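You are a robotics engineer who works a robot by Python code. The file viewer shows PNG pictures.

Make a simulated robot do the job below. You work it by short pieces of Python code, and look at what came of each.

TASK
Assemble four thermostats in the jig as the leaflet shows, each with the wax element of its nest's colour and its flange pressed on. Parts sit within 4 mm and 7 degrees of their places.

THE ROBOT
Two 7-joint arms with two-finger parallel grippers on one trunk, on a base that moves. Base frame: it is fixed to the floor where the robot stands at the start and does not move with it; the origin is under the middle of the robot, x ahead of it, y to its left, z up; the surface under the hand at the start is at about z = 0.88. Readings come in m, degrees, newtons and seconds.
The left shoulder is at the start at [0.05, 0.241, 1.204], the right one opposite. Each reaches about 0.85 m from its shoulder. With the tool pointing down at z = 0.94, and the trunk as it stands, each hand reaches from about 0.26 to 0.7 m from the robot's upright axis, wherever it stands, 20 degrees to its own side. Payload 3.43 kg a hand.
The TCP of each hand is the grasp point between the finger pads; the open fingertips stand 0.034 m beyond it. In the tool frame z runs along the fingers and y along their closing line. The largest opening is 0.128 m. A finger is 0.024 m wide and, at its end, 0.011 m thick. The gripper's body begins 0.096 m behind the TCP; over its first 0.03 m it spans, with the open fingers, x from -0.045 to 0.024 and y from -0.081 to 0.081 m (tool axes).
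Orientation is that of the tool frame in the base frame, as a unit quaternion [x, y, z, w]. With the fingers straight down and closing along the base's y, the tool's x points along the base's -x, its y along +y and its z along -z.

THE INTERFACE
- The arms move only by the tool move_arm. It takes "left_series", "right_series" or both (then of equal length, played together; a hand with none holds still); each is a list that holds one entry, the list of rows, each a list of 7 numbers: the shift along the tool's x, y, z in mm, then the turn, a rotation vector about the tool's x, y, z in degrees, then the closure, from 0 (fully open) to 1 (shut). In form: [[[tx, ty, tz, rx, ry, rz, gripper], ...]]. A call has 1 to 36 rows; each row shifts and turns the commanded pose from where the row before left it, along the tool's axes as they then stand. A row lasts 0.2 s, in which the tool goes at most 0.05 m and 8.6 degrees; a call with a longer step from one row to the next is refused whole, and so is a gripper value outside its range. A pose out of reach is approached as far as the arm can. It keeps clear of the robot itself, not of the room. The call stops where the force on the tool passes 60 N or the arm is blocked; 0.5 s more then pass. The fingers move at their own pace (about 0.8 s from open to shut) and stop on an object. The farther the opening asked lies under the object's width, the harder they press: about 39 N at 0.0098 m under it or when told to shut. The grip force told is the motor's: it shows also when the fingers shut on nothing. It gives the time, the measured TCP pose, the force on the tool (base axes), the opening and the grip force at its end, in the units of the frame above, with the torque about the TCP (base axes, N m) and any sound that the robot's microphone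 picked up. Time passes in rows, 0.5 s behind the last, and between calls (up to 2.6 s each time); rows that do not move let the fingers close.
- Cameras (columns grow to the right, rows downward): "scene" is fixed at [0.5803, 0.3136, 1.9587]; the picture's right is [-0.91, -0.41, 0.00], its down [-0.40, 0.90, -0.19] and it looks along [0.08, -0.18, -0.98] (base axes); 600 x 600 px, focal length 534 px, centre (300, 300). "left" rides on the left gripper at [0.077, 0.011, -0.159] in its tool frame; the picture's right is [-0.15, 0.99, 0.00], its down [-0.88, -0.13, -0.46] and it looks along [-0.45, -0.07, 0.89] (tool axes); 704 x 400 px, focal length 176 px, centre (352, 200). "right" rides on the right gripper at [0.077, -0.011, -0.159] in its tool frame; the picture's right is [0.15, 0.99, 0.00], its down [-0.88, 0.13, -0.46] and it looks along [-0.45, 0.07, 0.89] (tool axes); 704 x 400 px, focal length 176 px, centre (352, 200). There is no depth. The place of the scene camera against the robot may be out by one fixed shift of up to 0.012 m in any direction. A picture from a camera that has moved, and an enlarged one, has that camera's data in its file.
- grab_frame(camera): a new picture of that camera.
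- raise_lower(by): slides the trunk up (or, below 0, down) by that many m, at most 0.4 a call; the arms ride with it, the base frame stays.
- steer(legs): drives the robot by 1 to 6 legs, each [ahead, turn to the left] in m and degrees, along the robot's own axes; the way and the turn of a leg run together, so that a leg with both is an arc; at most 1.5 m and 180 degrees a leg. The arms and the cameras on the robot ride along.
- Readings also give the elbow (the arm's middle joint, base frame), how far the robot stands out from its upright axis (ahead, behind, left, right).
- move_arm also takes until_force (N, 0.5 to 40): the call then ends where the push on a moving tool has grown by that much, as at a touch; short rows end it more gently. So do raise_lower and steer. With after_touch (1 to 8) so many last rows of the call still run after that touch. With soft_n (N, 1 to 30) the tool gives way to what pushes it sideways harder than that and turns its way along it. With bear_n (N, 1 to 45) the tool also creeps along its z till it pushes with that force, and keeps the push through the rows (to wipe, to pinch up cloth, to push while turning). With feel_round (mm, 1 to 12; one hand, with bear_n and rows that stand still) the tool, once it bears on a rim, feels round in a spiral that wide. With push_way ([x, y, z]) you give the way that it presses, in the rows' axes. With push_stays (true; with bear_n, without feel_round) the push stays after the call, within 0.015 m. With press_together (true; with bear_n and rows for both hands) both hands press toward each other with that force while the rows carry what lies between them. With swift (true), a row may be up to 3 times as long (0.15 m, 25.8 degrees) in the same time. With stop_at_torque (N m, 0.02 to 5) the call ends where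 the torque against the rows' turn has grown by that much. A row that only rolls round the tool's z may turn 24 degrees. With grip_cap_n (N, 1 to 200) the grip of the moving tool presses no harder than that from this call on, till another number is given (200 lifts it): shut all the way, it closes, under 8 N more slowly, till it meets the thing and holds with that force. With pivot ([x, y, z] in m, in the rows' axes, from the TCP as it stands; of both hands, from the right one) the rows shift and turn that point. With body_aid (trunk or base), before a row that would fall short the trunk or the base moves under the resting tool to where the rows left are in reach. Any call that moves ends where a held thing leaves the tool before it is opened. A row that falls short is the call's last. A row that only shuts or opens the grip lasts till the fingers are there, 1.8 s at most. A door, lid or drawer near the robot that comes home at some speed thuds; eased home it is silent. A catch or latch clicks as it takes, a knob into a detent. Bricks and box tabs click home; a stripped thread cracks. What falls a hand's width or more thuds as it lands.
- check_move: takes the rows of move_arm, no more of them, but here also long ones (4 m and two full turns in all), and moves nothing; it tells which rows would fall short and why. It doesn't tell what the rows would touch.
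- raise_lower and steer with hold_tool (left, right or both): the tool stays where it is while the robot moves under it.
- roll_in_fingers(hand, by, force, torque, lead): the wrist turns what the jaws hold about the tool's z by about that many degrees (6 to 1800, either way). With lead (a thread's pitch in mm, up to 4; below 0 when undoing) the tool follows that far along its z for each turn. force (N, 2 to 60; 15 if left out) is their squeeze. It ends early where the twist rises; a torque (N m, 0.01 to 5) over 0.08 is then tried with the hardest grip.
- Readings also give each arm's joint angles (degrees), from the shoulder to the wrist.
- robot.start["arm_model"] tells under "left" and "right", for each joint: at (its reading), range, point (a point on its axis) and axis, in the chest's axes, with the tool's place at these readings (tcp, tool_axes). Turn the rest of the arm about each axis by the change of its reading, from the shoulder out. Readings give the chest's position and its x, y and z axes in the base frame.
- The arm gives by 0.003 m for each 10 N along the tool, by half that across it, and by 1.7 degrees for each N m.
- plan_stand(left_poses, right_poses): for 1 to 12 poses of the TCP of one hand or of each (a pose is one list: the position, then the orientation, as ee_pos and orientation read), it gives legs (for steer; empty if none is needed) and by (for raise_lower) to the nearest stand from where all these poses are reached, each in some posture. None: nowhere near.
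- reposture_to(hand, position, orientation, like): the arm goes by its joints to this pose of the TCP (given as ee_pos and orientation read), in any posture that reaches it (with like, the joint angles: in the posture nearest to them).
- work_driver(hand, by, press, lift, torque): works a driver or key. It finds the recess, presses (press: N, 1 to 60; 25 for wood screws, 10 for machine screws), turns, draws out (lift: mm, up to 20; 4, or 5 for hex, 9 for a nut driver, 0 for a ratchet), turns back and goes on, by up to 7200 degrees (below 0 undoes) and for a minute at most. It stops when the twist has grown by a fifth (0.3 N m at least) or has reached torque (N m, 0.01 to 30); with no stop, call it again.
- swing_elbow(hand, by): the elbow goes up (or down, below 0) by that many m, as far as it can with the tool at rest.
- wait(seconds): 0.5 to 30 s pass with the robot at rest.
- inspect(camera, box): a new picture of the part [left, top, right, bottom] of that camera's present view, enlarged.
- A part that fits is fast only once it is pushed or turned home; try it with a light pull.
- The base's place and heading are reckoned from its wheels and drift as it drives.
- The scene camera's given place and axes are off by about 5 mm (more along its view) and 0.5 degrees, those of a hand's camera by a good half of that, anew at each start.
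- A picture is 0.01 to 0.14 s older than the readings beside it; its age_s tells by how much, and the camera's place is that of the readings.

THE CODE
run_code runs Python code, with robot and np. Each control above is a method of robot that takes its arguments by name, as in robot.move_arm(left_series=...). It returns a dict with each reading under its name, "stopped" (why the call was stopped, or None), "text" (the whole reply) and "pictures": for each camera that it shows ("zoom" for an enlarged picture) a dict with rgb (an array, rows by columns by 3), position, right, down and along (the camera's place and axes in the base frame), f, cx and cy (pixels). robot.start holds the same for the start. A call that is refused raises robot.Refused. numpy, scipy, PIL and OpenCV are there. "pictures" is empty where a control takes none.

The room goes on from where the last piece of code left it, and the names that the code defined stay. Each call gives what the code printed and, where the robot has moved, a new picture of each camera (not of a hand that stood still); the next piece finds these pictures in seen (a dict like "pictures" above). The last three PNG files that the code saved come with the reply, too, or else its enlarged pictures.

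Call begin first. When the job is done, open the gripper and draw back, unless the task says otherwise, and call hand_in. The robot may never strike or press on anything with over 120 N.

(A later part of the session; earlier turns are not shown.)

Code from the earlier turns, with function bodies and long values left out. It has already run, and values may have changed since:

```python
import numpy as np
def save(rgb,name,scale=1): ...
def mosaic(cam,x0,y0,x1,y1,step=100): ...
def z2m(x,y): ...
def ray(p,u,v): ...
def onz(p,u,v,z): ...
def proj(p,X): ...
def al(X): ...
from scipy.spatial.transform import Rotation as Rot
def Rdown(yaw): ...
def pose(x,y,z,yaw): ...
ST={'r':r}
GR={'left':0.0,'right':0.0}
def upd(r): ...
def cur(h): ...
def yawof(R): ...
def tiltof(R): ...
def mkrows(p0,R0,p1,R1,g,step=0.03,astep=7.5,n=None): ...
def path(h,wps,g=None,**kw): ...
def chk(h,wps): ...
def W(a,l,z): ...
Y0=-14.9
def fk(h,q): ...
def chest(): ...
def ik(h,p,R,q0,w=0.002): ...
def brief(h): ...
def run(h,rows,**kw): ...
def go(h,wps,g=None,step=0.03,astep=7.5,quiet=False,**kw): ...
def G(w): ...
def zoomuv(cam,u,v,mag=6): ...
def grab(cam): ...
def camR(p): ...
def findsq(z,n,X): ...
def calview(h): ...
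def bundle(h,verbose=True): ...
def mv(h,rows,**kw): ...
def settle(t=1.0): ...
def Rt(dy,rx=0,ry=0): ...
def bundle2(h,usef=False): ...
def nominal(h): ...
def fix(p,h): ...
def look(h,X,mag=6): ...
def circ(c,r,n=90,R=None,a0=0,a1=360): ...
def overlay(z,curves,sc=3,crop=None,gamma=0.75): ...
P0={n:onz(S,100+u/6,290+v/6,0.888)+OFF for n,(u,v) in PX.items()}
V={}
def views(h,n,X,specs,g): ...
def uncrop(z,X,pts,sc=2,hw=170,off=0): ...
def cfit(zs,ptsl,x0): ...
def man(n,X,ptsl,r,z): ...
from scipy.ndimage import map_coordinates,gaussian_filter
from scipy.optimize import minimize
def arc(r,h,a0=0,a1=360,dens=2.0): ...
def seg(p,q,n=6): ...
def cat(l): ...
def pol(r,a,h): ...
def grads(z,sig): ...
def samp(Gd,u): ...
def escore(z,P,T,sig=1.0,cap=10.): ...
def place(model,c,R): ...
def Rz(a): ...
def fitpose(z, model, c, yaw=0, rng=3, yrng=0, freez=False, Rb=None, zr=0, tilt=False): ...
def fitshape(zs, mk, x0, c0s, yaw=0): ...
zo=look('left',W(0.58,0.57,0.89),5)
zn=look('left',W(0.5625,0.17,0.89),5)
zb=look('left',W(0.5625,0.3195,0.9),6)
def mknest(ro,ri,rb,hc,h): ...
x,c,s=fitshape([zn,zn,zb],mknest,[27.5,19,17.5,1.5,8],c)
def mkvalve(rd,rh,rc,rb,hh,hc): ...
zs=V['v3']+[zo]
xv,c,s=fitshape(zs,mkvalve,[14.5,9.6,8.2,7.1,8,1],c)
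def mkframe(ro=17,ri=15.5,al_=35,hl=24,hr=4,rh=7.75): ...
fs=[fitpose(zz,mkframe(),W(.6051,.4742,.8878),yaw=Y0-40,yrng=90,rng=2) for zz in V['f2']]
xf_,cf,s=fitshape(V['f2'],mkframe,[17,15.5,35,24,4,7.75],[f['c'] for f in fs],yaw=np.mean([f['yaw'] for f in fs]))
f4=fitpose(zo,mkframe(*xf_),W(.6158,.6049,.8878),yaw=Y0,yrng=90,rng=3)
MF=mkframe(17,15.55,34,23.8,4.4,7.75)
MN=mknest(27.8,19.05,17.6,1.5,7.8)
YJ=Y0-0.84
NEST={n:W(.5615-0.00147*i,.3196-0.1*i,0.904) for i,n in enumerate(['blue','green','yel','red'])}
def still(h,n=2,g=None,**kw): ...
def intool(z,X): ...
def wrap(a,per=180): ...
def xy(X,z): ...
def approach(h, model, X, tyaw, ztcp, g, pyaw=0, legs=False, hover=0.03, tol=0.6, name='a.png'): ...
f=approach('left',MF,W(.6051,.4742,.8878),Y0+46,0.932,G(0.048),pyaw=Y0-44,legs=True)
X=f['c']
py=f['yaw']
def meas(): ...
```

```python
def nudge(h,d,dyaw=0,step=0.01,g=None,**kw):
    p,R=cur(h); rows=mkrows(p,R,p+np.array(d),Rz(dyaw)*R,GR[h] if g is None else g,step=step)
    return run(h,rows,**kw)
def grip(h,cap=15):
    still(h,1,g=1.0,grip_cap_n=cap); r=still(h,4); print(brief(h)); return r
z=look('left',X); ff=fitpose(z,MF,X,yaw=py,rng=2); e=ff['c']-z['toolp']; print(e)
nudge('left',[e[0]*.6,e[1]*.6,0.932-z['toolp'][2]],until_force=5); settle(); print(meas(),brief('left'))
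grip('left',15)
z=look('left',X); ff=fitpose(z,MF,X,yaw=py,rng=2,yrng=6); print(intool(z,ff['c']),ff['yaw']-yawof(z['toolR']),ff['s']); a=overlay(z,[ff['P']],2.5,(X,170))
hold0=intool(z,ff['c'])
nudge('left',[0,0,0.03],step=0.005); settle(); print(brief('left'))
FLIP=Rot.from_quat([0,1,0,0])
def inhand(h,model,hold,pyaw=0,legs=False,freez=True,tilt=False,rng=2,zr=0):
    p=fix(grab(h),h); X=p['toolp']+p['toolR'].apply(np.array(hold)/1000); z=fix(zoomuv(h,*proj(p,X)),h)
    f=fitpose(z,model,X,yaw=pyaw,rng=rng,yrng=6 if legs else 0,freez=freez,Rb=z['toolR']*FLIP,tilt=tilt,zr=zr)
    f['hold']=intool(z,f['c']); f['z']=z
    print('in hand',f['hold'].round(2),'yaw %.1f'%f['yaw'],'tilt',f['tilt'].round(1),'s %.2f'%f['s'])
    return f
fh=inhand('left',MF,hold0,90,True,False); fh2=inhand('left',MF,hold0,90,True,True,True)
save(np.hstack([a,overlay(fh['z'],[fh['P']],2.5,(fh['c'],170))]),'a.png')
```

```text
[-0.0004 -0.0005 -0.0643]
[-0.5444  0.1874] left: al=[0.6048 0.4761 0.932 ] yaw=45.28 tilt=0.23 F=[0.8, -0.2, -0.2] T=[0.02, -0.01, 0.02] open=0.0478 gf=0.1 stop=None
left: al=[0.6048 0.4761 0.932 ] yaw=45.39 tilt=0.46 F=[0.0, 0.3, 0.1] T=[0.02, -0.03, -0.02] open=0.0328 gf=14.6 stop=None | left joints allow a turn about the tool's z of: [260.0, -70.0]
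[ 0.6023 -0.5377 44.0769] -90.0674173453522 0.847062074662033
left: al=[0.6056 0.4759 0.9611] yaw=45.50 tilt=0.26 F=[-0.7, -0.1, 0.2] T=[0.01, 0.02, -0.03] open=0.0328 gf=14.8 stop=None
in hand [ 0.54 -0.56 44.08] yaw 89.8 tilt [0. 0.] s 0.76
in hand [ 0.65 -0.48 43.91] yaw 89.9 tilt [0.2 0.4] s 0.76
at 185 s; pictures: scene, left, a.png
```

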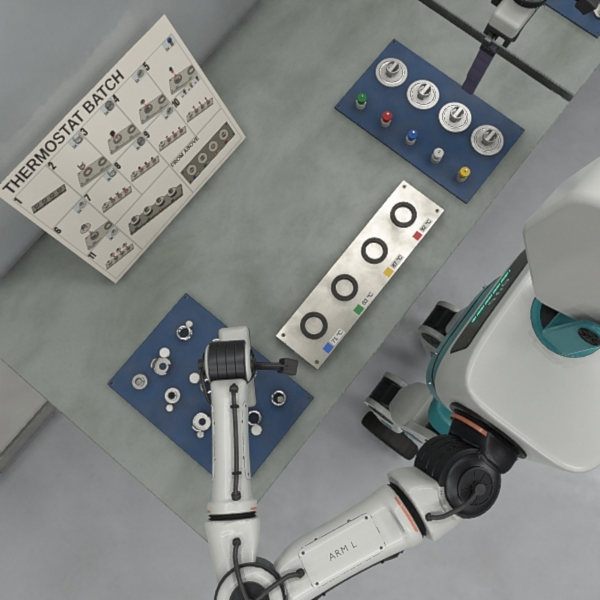

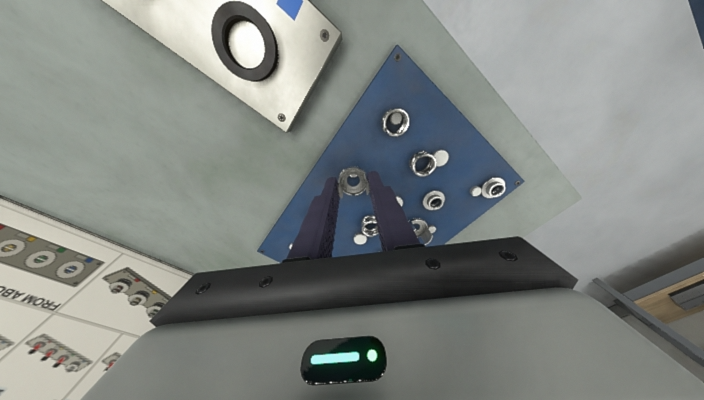

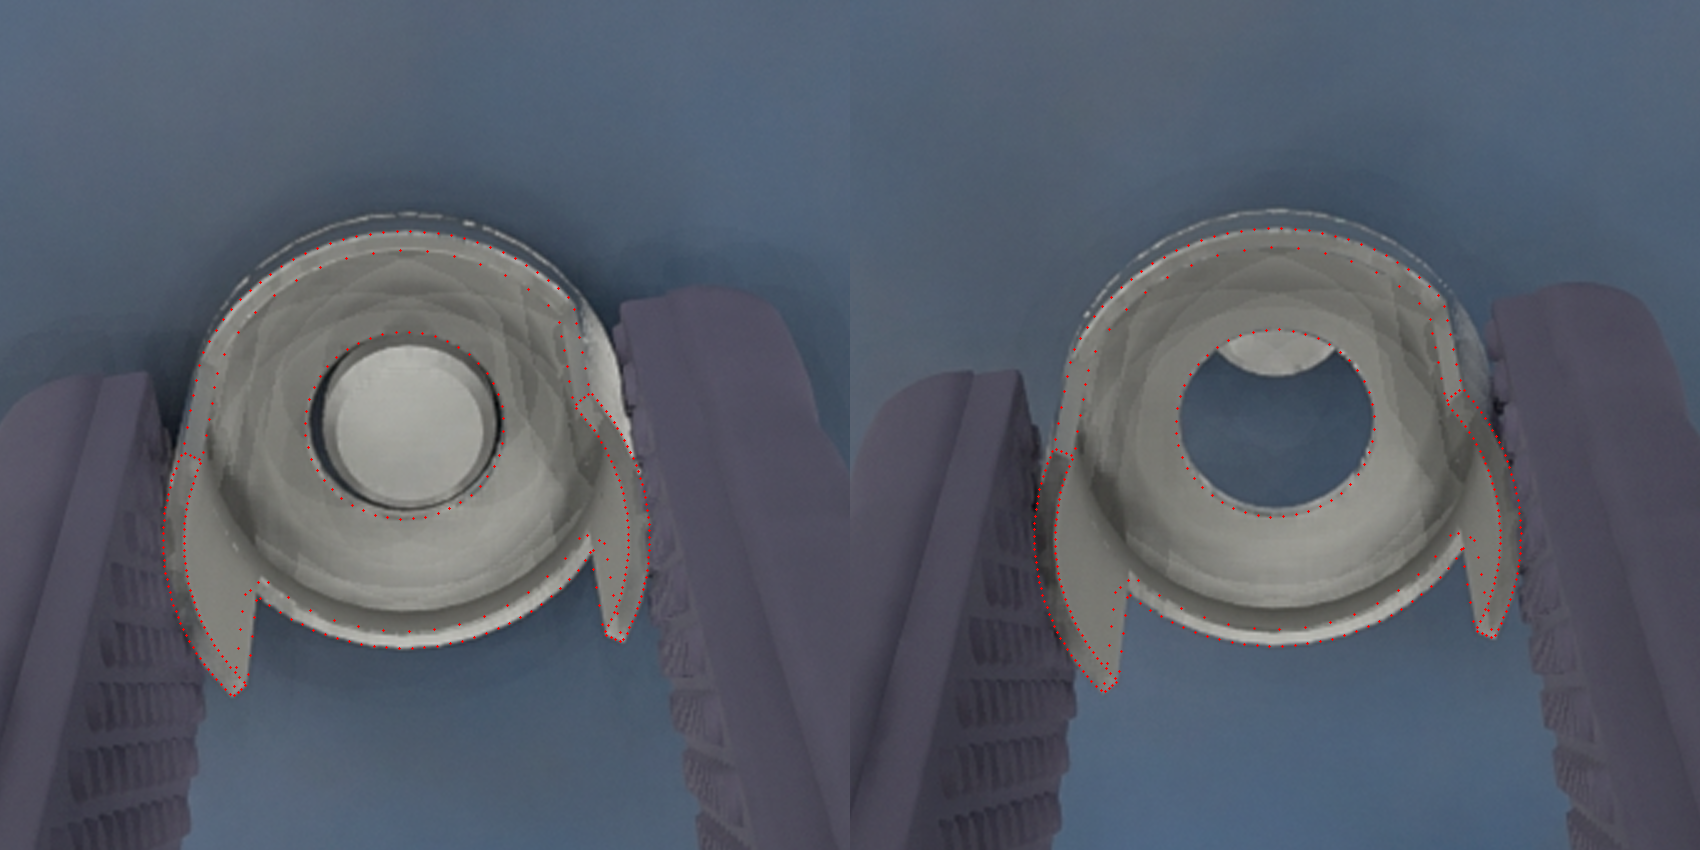

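```python
GC={'left':np.array([0,-0.55,0])}
MNo=cat([arc(27.8,0,dens=3),arc(19.05,0,dens=2)])
def carry(h,X,hold,tyaw,zpart,zs=0.99):
    p,R=cur(h); R1=Rdown(tyaw); T=xy(X,zpart)-R1.apply(np.array(hold)/1000); zs=max(zs,T[2],p[2])
    r=go(h,[(xy(p,zs),R),(xy(T,zs),R1)],quiet=True,step=0.025,astep=7); settle(0.5)
    go(h,[(xy(T,T[2]+0.012),R1)],quiet=True,step=0.015) if zs>T[2]+0.014 else None
    settle(0.5); go(h,[(T,R1)],quiet=True,step=0.006,until_force=3)
def lineup(h,model,X,hold,zpart,tol=0.5,n=6,rng=3,name='a.png',extra=None,myaw=0,show=True):
    # hold: tool coordinates (mm) of the part's leading point; zpart: its wanted height
    X=np.array(X,float)
    for k in range(n):
        settle(1.0); z=look(h,X); f=fitpose(z,model,X,yaw=myaw,rng=rng); X=f['c']
        Pp=z['toolp']+z['toolR'].apply(np.array(hold)/1000); e=xy(X,zpart)-Pp
        print('target',al(X),'s %.2f'%f['s'],'err',(al(e)*1000).round(2),'yaw %.2f tilt %.2f'%(yawof(z['toolR'])-Y0,tiltof(z['toolR'])),ST['r'][h+'_force'])
        if (np.linalg.norm(e[:2])*1000<tol and abs(e[2])<0.0012) or k==n-1: break
        gain=0.85 if np.linalg.norm(e[:2])>0.002 else 0.6
        nudge(h,e*gain)
    if show: save(overlay(z,[f['P']]+(extra(z) if extra else []),2.5,(X,190)),name)
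    f['e']=e; f['z']=z
    return f
def heldcurve(model,hold,pyaw=0): return lambda z:[place(model,z['toolp']+z['toolR'].apply(np.array(hold)/1000),z['toolR']*FLIP*Rz(pyaw))[0]]
hold=fh['hold']; lead=hold+[0,0,1.7]
carry('left',NEST['blue'],lead,YJ,0.909)
fh=inhand('left',MF,hold,90,True,False); hold=fh['hold']; lead=hold+[0,0,1.7]
fn=lineup('left',MNo,NEST['blue'],lead,0.908,extra=heldcurve(MF,hold,90))
```

```text
in hand [ 0.58 -0.56 44.08] yaw 89.8 tilt [0. 0.] s 0.89
target [0.5634 0.3196 0.904 ] s 0.59 err [-0.2   1.23 -2.13] yaw -0.92 tilt 0.35 [0.3, 0.0, 0.9]
target [0.5617 0.3203 0.904 ] s 0.47 err [ 1.07  0.39 -2.37] yaw -0.91 tilt 0.29 [0.0, -0.4, 0.4]
target [0.5623 0.3189 0.904 ] s 0.55 err [ 0.05 -0.15  0.2 ] yaw -0.88 tilt 0.29 [-0.1, 0.1, 0.2]
at 195 s; pictures: scene, left, a.png
```

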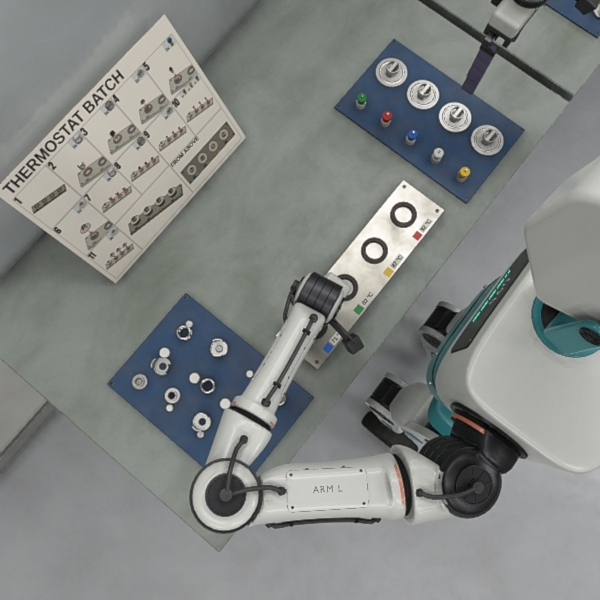

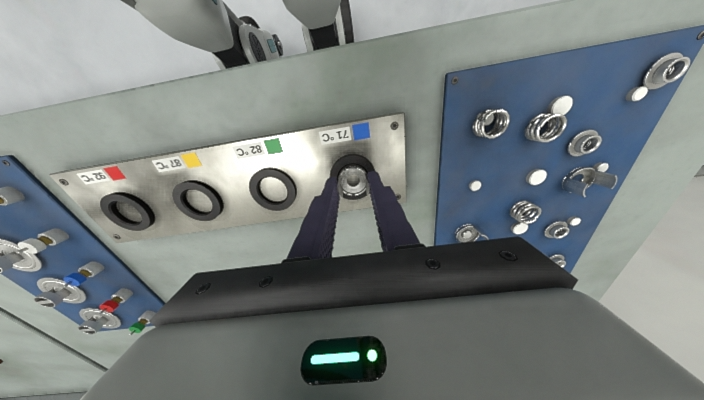

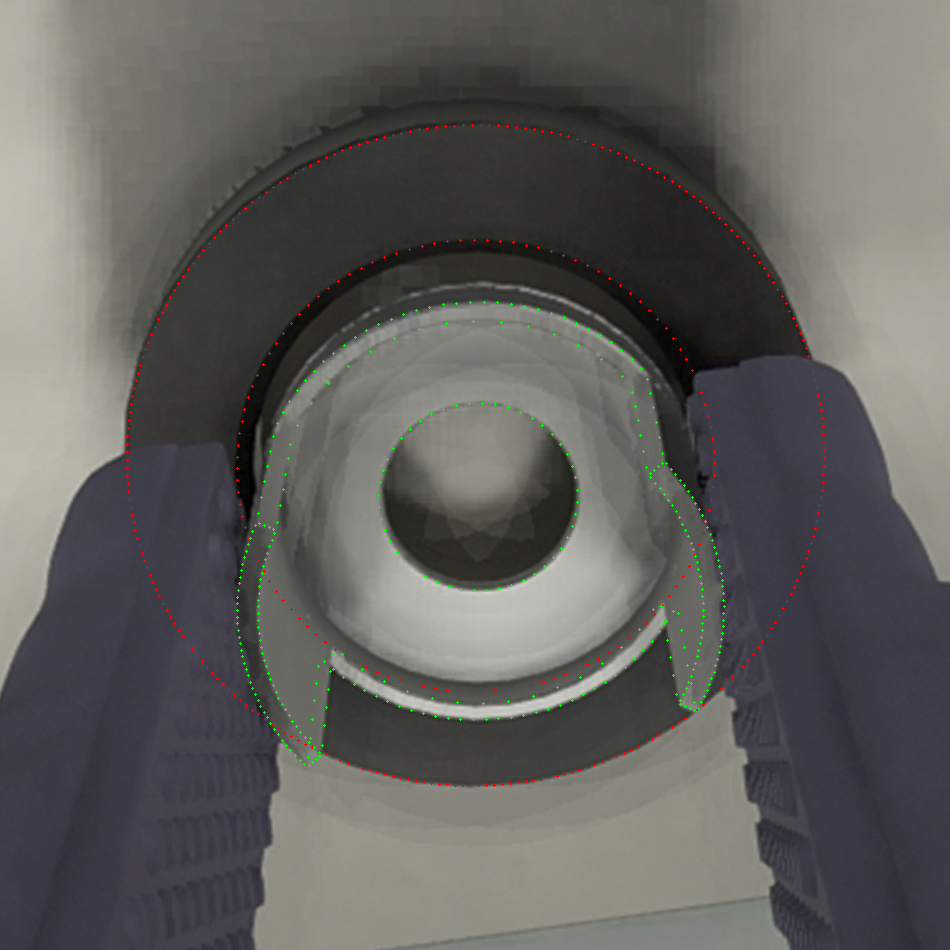

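```python
def lower(h,mm,F=4,step=1.0,**kw):
    n=int(np.ceil(mm/step)); p,R=cur(h); d=R.inv().apply([0,0,-mm/n])
    r=run(h,[[float(d[0]),float(d[1]),float(d[2]),0,0,0,GR[h]]]*n,until_force=F,**kw); print(brief(h)); r=settle(0.8); print('  then',al(cur(h)[0]),r[h+'_force']); return r
lower('left',15)
fh=inhand('left',MF,hold,90,True,True,True)
z=fh['z']; print('frame base z',fh['c'][2]-0.0017); f=fitpose(z,MNo,NEST['blue'],rng=3); print(al(fh['c']-f['c'])*1000)
save(overlay(z,[f['P'],fh['P']],2.5,(f['c'],190)),'a.png')
```

```text
left: al=[0.5636 0.3196 0.9418] yaw=-0.84 tilt=0.34 F=[0.5, 0.8, 0.1] T=[-0.01, -0.01, 0.02] open=0.0328 gf=14.6 stop=stopped in row 13 (left hand): the force on the tool changed by as much as was asked; the commanded pose now lies on the row's line, as far along as the tool got | left joints allow a turn about the tool's z of: [250.0, -90.0] / stopped in row 13 (left hand): the force on the tool changed by as much as was asked; the commanded pose now lies on the row's line, as far along as the tool got
  then [0.5636 0.3196 0.9418] [0.2, -0.1, 0.4]
in hand [ 0.7  -0.48 43.74] yaw 90.1 tilt [0.2 0.4] s 1.00
frame base z 0.8963479292523687
[-0.456  -0.2661 -5.9521]
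at 198 s; pictures: scene, left, a.png
```

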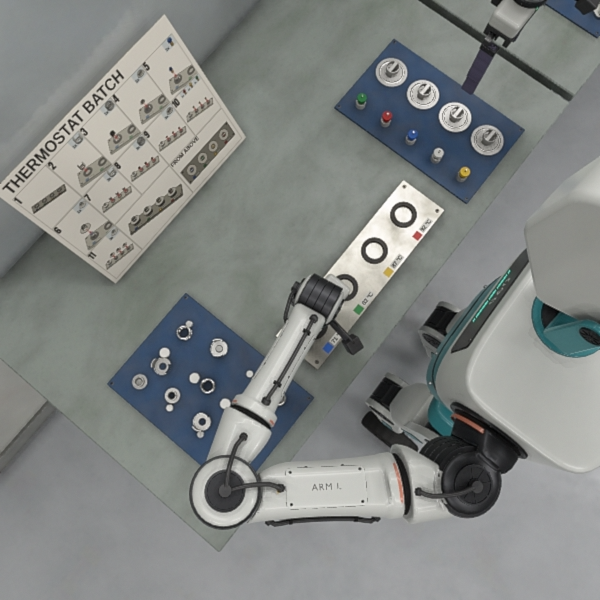

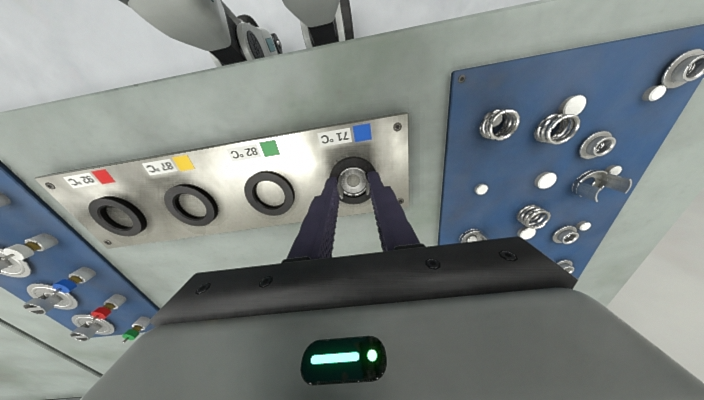

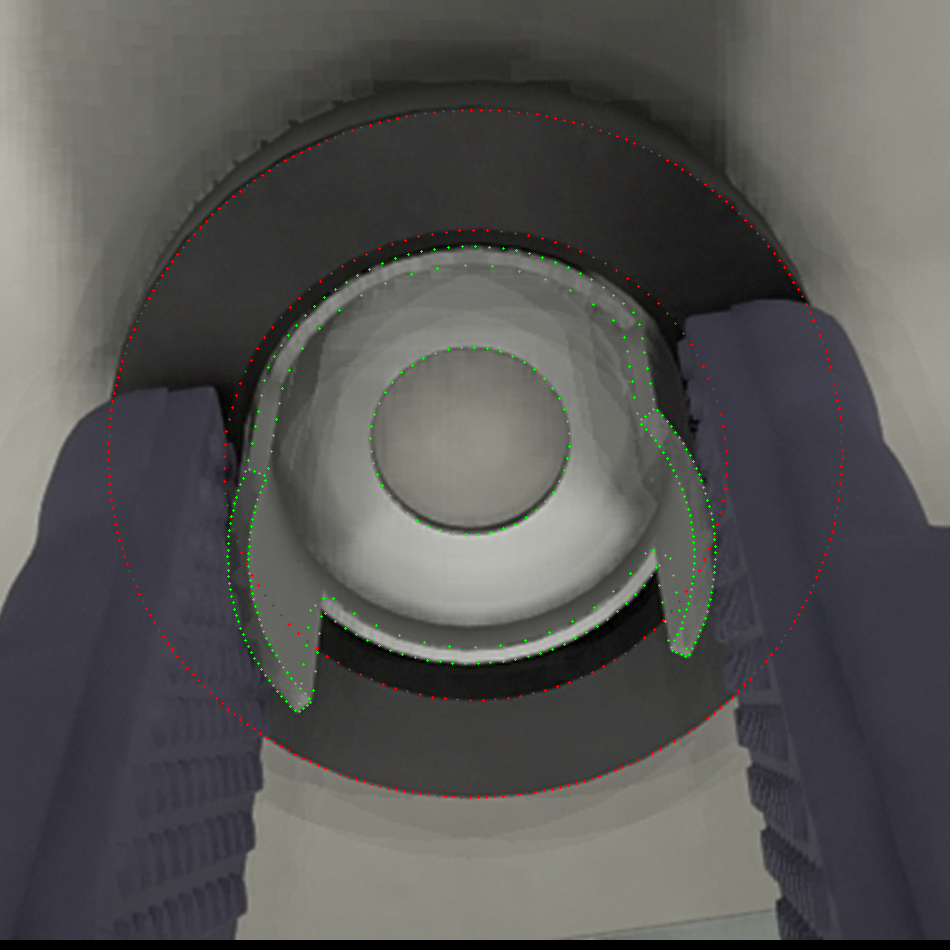

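```python
def release(h,w,up=0.03):
    still(h,1,g=G(w)); still(h,2); print(brief(h)); nudge(h,[0,0,up],step=0.006); settle(0.8)
release('left',0.046)
def checkframe(n,name='a.png'):
    z=look('left',NEST[n]); fn=fitpose(z,MN,NEST[n],rng=3); ff=fitpose(z,MF,xy(fn['c'],0.8978),yaw=YJ+90,yrng=9,rng=1.6)
    print('frame off nest',(al(ff['c']-fn['c'])*1000).round(2),'yaw off %.1f'%(ff['yaw']-YJ-90),'s %.2f'%ff['s'],'nest',al(fn['c']))
    save(overlay(z,[fn['P'],ff['P']],2.5,(fn['c'],170)),name); return ff
checkframe('blue')
zo2=None
def mkspring(ro=14,ri=11,ht=16.5,hb=1.5): return cat([arc(ro,ht,dens=3),arc(ri,ht,dens=3),arc(ro,hb,dens=1),arc(ri,hb,dens=1)])
zs=V['s3']
for ht in (13,14,15,16,17):
    fs=[fitpose(zz,mkspring(13.9,11.1,ht),W(.5293,.4748,.886),rng=2) for zz in zs]; print(ht,[(al(f['c']).round(4),round(f['s'],2)) for f in fs])
fs=[fitpose(zz,mkspring(13.9,11.1,15),W(.5293,.4748,.886),rng=2) for zz in zs]
xs,cs,s=fitshape(zs,mkspring,[13.9,11.1,15,1.5],[f['c'] for f in fs]); print(xs,s,[al(c) for c in cs])
save(np.hstack([overlay(zz,[place(mkspring(*xs),k,Rz(0))[0]],3,(k+[0,0,.008],100)) for zz,k in zip(zs,cs)]),'b.png')
z=look('left',P0['s4'],6); f=fitpose(z,mkspring(*xs),xy(P0['s4'],.886),rng=5); print(al(f['c']))
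save(overlay(z,[f['P']],3,(f['c'],190)),'c.png')
```

```text
left: al=[0.5633 0.3187 0.9418] yaw=-0.84 tilt=0.47 F=[0.6, 0.3, -0.2] T=[-0.04, 0.02, -0.03] open=0.0458 gf=0.0 stop=None | left joints allow a turn about the tool's z of: [250.0, -90.0]
frame off nest [-0.    0.26 -6.2 ] yaw off -0.2 s 1.28 nest [0.5627 0.319  0.904 ]
13 [(array([0.5289, 0.475 , 0.886 ]), 1.03), (array([0.5301, 0.474 , 0.886 ]), 0.96), (array([0.5298, 0.4761, 0.886 ]), 0.94)]
14 [(array([0.529 , 0.4757, 0.886 ]), 0.98), (array([0.5296, 0.4741, 0.886 ]), 0.99), (array([0.5297, 0.4752, 0.886 ]), 0.92)]
15 [(array([0.5288, 0.4758, 0.886 ]), 0.98), (array([0.5293, 0.4741, 0.886 ]), 0.98), (array([0.5295, 0.4752, 0.886 ]), 0.95)]
16 [(array([0.5287, 0.476 , 0.886 ]), 0.93), (array([0.5288, 0.4741, 0.886 ]), 0.93), (array([0.5294, 0.4748, 0.886 ]), 0.94)]
17 [(array([0.5286, 0.4764, 0.886 ]), 0.85), (array([0.5284, 0.4742, 0.886 ]), 0.89), (array([0.5292, 0.4744, 0.886 ]), 0.85)]
[13.6392 11.3537 15.4235  1.0853] 1.20379327420137 [array([0.5289, 0.4758, 0.886 ]), array([0.5293, 0.4742, 0.886 ]), array([0.5294, 0.4749, 0.886 ])]
[0.5444 0.5366 0.886 ]
at 202 s; pictures: scene, left, a.png, b.png, c.png
```

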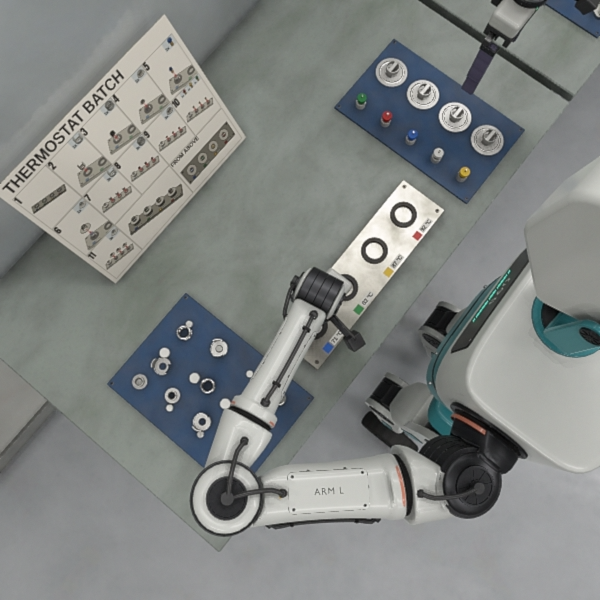

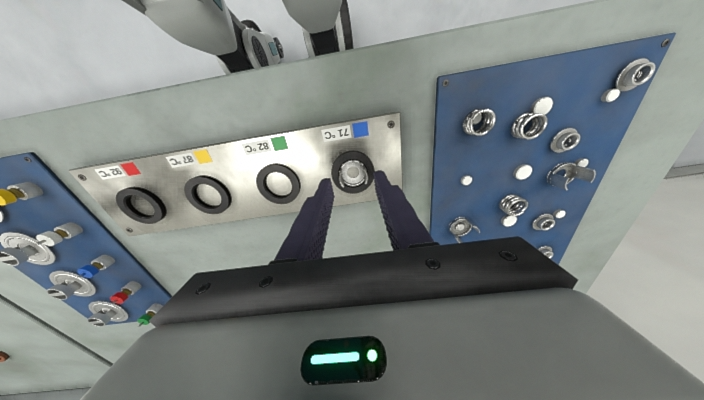

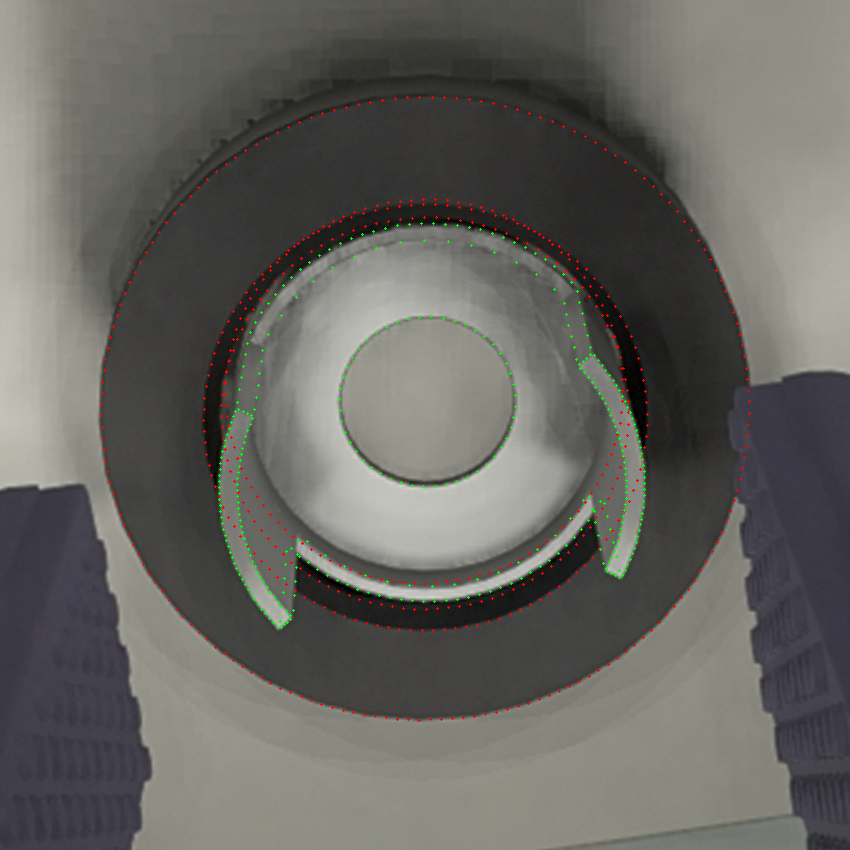

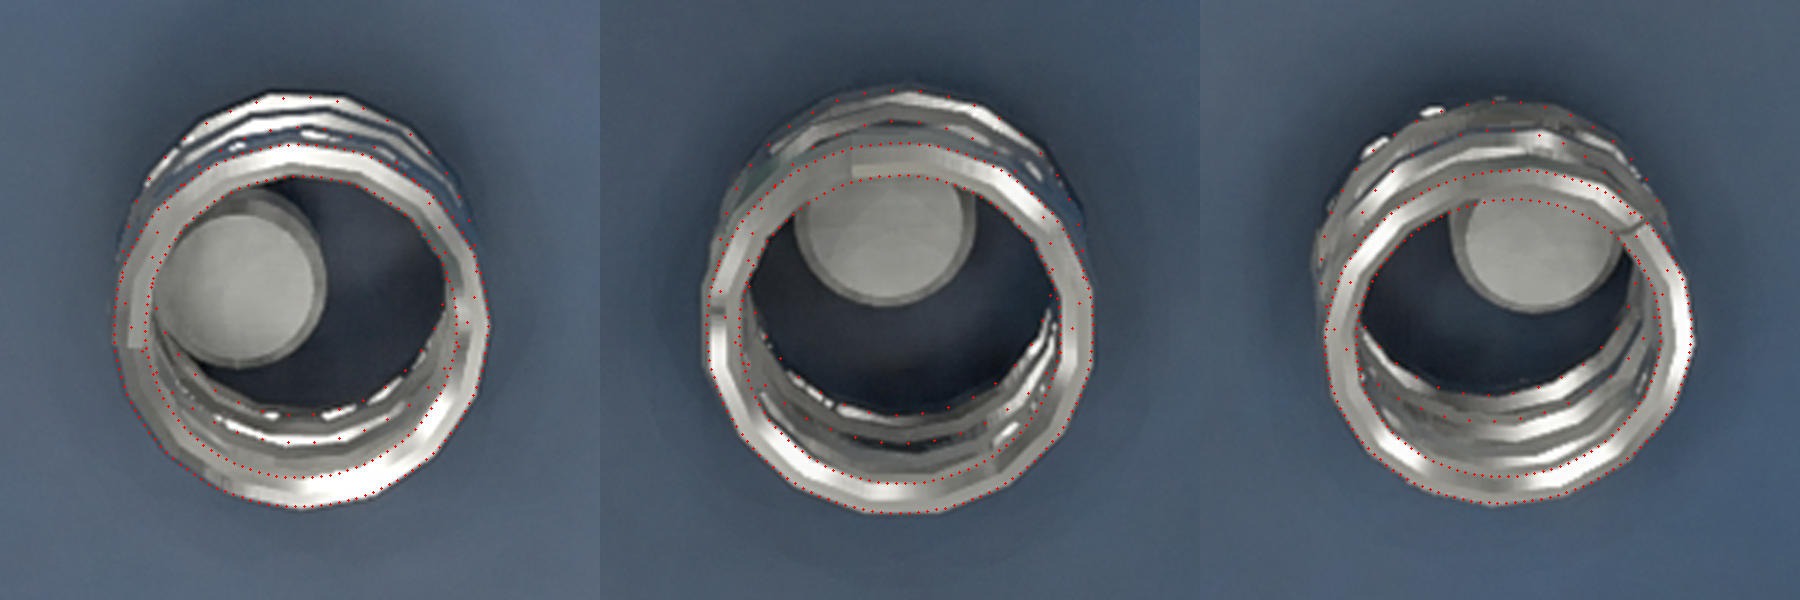

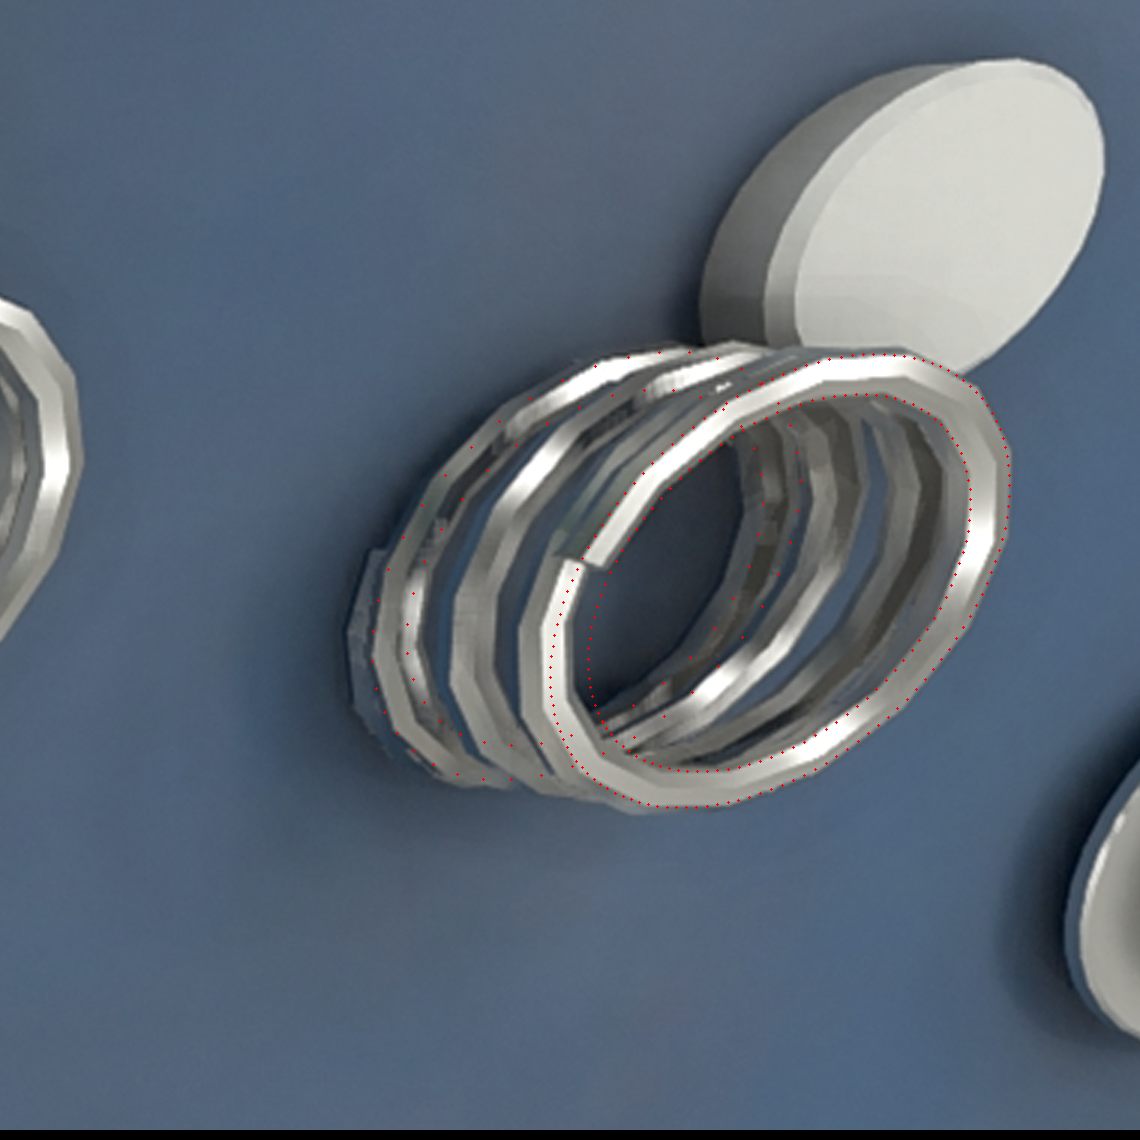

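```python
MS=mkspring(13.7,11.3,15.4,1.2)  # origin: base of the spring
def approach(h,model,X,tyaw,ztcp,g,pyaw=0,legs=False,hover=0.028,tol=0.7,name='a.png',rng0=4,zs=0.99):
    X=np.array(X,float); ims=[]
    p,R=cur(h); zs=max(p[2],zs,ztcp+hover)
    go(h,[(xy(p,zs),R),(xy(X,zs),tyaw)],g=g,quiet=True); settle(0.5); go(h,[(xy(X,ztcp+hover),tyaw)],quiet=True,step=0.015)
    first=True
    for stage,zt,n in ((0,ztcp+hover,3),(1,ztcp,5)):
      for k in range(n):
        settle(1.0); z=look(h,X)
        f=fitpose(z,model,X,yaw=pyaw,rng=rng0 if first else 2,yrng=(15 if first else 6) if legs else 0); first=False
        X=f['c']; pyaw=f['yaw']
        if legs: tyaw=tyaw+wrap(pyaw-90-tyaw)
        e=xy(X,zt)-(z['toolp']+z['toolR'].apply(GC[h]/1000)); ey=wrap(tyaw-yawof(z['toolR']),360)
        print('part',al(X),'yaw %.1f s %.2f'%(pyaw-Y0,f['s']),'err',(al(e)*1000).round(2),'eyaw %.1f tilt %.2f'%(ey,tiltof(z['toolR'])))
        ims.append(overlay(z,[f['P']],2,(X,190)))
        ok=np.linalg.norm(e[:2])*1000<(tol if stage else 1.2) and abs(e[2])<(0.001 if stage else .003) and abs(ey)<1
        if ok or k==n-1:
            if stage==0:
                r=nudge(h,np.r_[e[:2]*.5,ztcp-z['toolp'][2]],step=0.004,until_force=4)
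                if r['stopped']: print(brief(h)); save(np.hstack([ims[0],ims[-1]]),name); return None
            break
        nudge(h,e*(0.85 if np.linalg.norm(e[:2])>0.002 else 0.6),dyaw=ey if abs(ey)>0.8 else 0)
    save(np.hstack([ims[0],ims[-1]]),name); f['z']=z
    return f
f=approach('left',MS,W(.5292,.475,.886),YJ-90,0.929,G(0.042))
print(brief('left'))
```

```text
part [0.529  0.4754 0.886 ] yaw 14.9 s 1.11 err [0.68 1.53 0.92] eyaw -0.0 tilt 0.26
part [0.5289 0.4746 0.886 ] yaw 14.9 s 1.14 err [-0.19  0.71  0.14] eyaw -0.0 tilt 0.19
part [0.529  0.4755 0.886 ] yaw 14.9 s 1.04 err [-0.27  0.4   0.65] eyaw -0.1 tilt 0.26
left: al=[0.5283 0.4759 0.9292] yaw=-90.79 tilt=0.32 F=[-0.7, -0.3, -0.2] T=[-0.03, 0.0, 0.0] open=0.0418 gf=0.1 stop=None
at 212 s; pictures: scene, left, a.png
```

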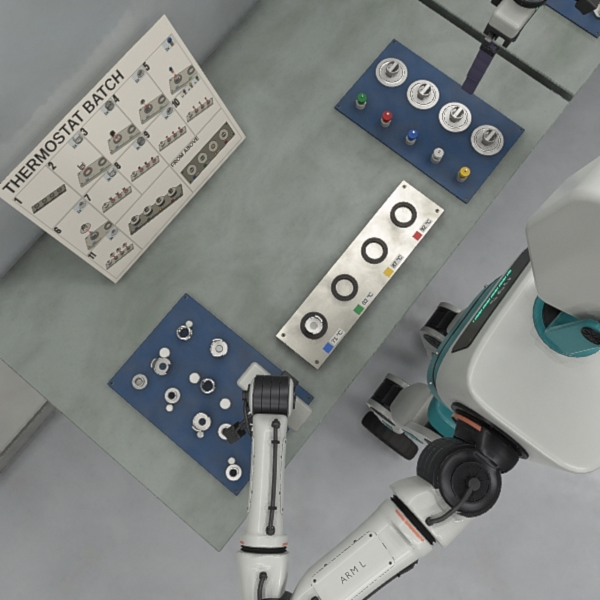

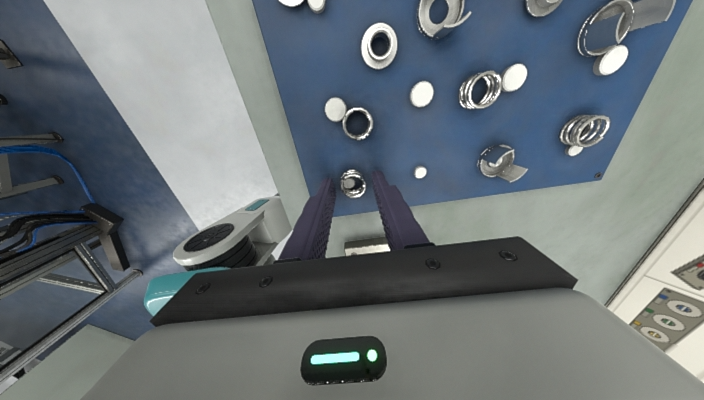

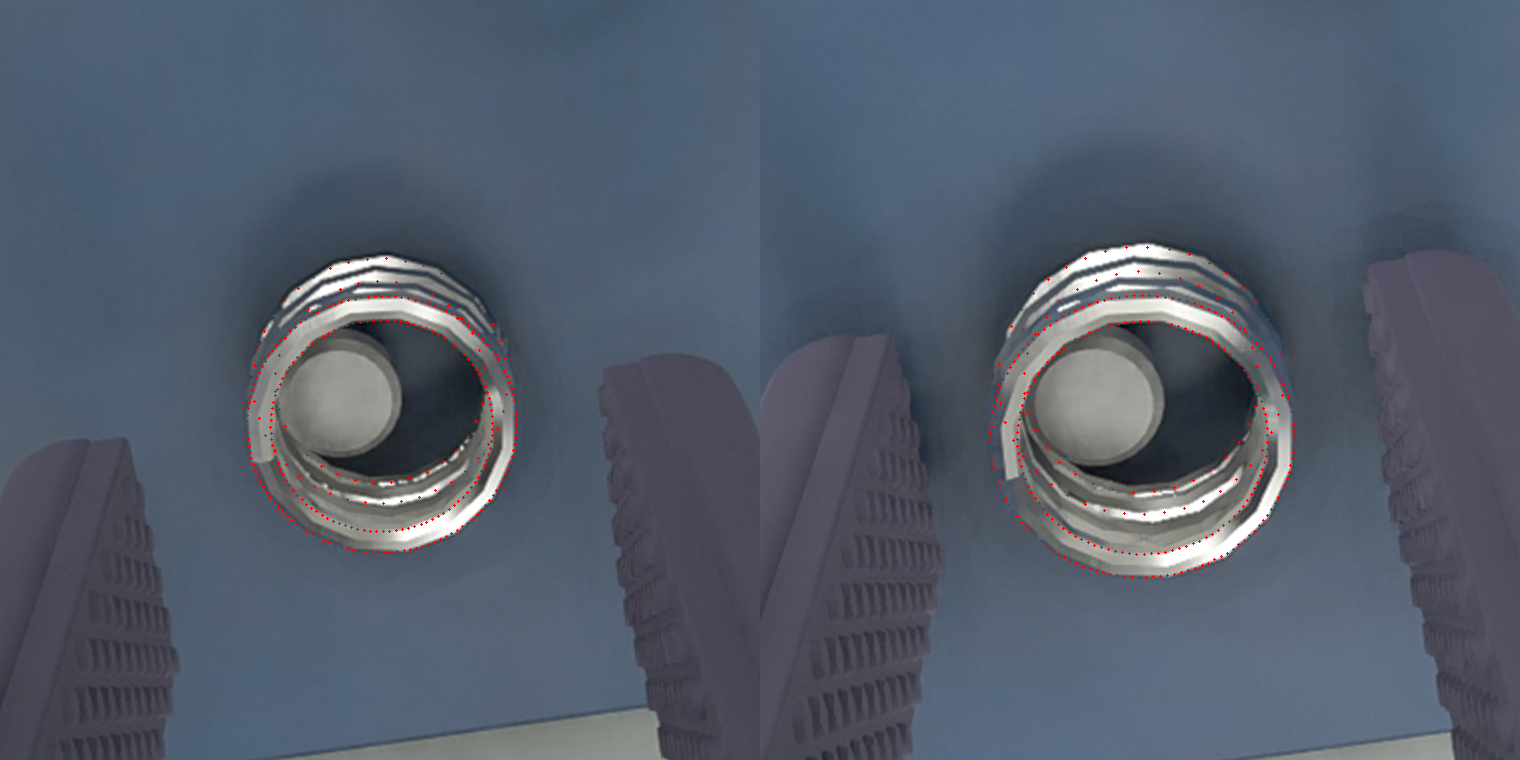

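```python
def take(h,model,f,cap=12,pyaw=0,legs=False,up=0.03):
    hold=intool(f['z'],f['c']); hold[1]=GC[h][1]
    grip(h,cap)
    r=nudge(h,[0,0,0.012],step=0.003,until_force=8); 
    if r['stopped']: print(brief(h)); raise RuntimeError('stopped')
    nudge(h,[0,0,up-0.012],step=0.006); settle(0.8); print(brief(h))
    fh=inhand(h,model,hold,pyaw,legs,False); fh2=inhand(h,model,fh['hold'],pyaw,legs,True,True)
    save(overlay(fh['z'],[fh['P']],2.5,(fh['c'],170)),'b.png'); return fh['hold']
hold=take('left',MS,f)
carry('left',NEST['blue'],hold,YJ-90,0.927)
hold=inhand('left',MS,hold,freez=False)['hold']
fn=lineup('left',MNo,NEST['blue'],hold,0.925,extra=heldcurve(MS,hold))
```

```text
left: al=[0.5281 0.4759 0.9293] yaw=-90.79 tilt=0.16 F=[0.1, 0.1, -0.2] T=[0.0, -0.02, 0.02] open=0.0274 gf=10.2 stop=None | left joints allow a turn about the tool's z of: [130.0, -210.0]
left: al=[0.527  0.4735 0.9591] yaw=-90.79 tilt=0.16 F=[0.2, 0.1, 0.5] T=[0.03, -0.01, 0.04] open=0.0274 gf=10.8 stop=None
in hand [ 0.28 -0.52 42.35] yaw 0.0 tilt [0. 0.] s 0.87
in hand [ 0.67 -0.37 42.09] yaw 0.0 tilt [0.6 1.1] s 0.91
in hand [ 0.29 -0.5  42.35] yaw 0.0 tilt [0. 0.] s 0.95
target [0.5633 0.3223 0.904 ] s 0.55 err [ 2.07  1.65 -3.28] yaw -90.59 tilt 0.39 [0.1, -0.4, -0.3]
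target [0.5639 0.32   0.904 ] s 0.54 err [-0.15 -1.36 -0.6 ] yaw -90.72 tilt 0.30 [0.6, 0.3, 0.1]
target [0.5633 0.3184 0.904 ] s 0.57 err [0.   0.15 0.71] yaw -90.66 tilt 0.39 [-0.3, -1.1, -0.5]
at 227 s; pictures: scene, left, b.png, a.png
```

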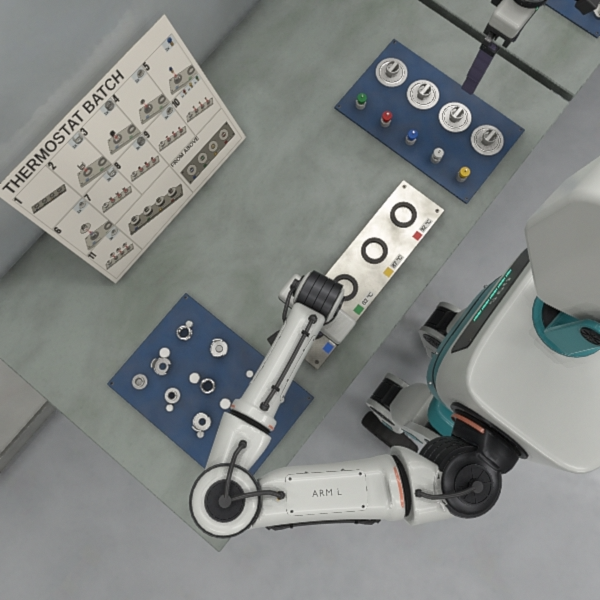

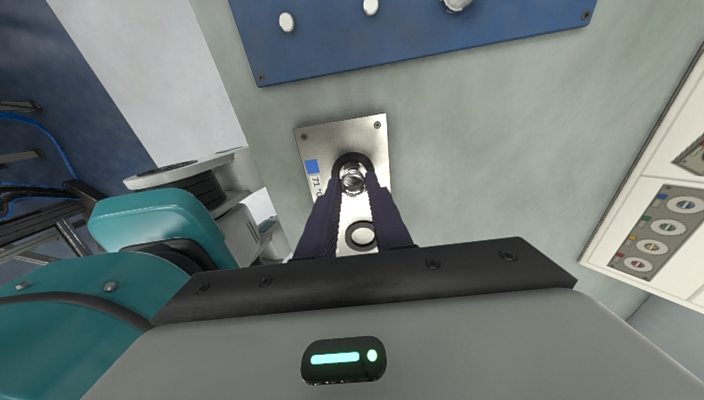

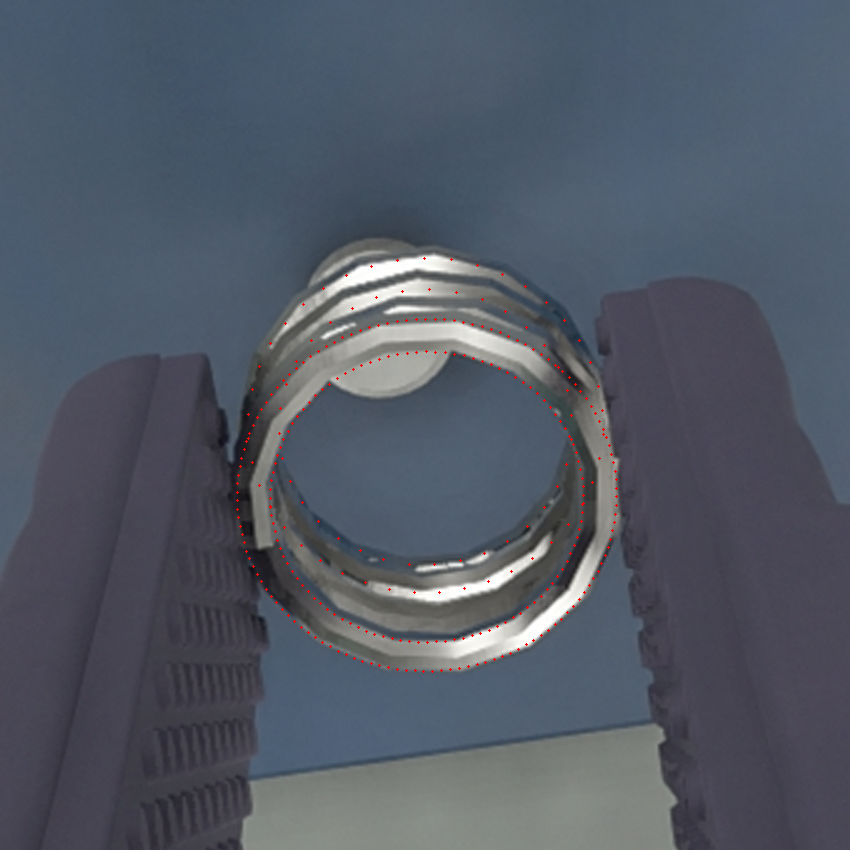

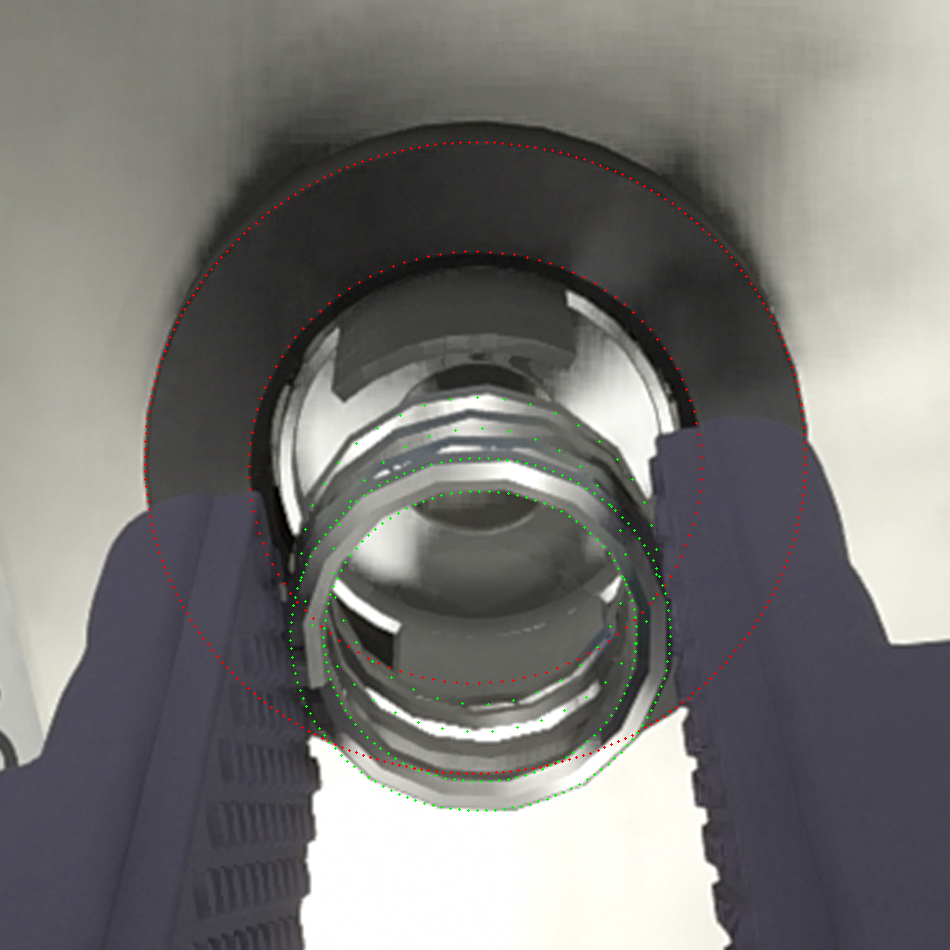

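```python
r=lower('left',17,F=3)
hold=inhand('left',MS,hold,freez=False)['hold']
zp=(cur('left')[0]+cur('left')[1].apply(hold/1000))[2]; print(zp)
if zp<0.911:
    fn=lineup('left',MNo,NEST['blue'],hold,zp,tol=0.8,n=3,extra=heldcurve(MS,hold),name='b.png')
    lower('left',14,F=3)
    fh=inhand('left',MS,hold,freez=False); z=fh['z']; f=fitpose(z,MNo,NEST['blue'],rng=3); print('base z',fh['c'][2],al(fh['c']-f['c'])*1000)
    save(overlay(z,[f['P'],fh['P']],2.5,(f['c'],190)),'a.png')
```

```text
left: al=[0.5625 0.3201 0.9492] yaw=-90.63 tilt=0.23 F=[-0.9, 0.0, -1.8] T=[0.03, 0.01, 0.0] open=0.0274 gf=10.4 stop=None | left joints allow a turn about the tool's z of: [160.0, -180.0]
  then [0.5627 0.3202 0.9493] [0.4, -0.1, -0.3]
in hand [ 0.26 -0.47 42.35] yaw 0.0 tilt [0. 0.] s 1.03
0.9069513482424175
target [0.5639 0.3196 0.904 ] s 0.55 err [-0.16 -1.1  -0.93] yaw -90.65 tilt 0.36 [0.1, 0.2, 0.2]
target [0.5639 0.3196 0.904 ] s 0.56 err [-0.2  -1.07 -0.93] yaw -90.65 tilt 0.36 [0.3, -0.4, 0.3]
target [0.5632 0.3199 0.904 ] s 0.62 err [-1.1   0.18  1.02] yaw -90.64 tilt 0.27 [-0.4, -0.2, -0.2]
left: al=[0.5635 0.3185 0.9399] yaw=-90.63 tilt=0.23 F=[0.3, 0.1, 0.0] T=[0.0, 0.0, 0.01] open=0.0274 gf=10.4 stop=stopped in row 11 (left hand): the force on the tool changed by as much as was asked; the commanded pose now lies on the row's line, as far along as the tool got | left joints allow a turn about the tool's z of: [160.0, -180.0] / stopped in row 11 (left hand): the force on the tool changed by as much as was asked; the commanded pose now lies on the row's line, as far along as the tool got
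  then [0.5635 0.3185 0.9399] [-0.2, 0.0, 0.4]
in hand [ 0.26 -0.47 42.35] yaw 0.0 tilt [0. 0.] s 0.89
base z 0.897205123423713 [ 0.7849 -0.7846 -6.7949]
at 238 s; pictures: scene, left, b.png, a.png
```

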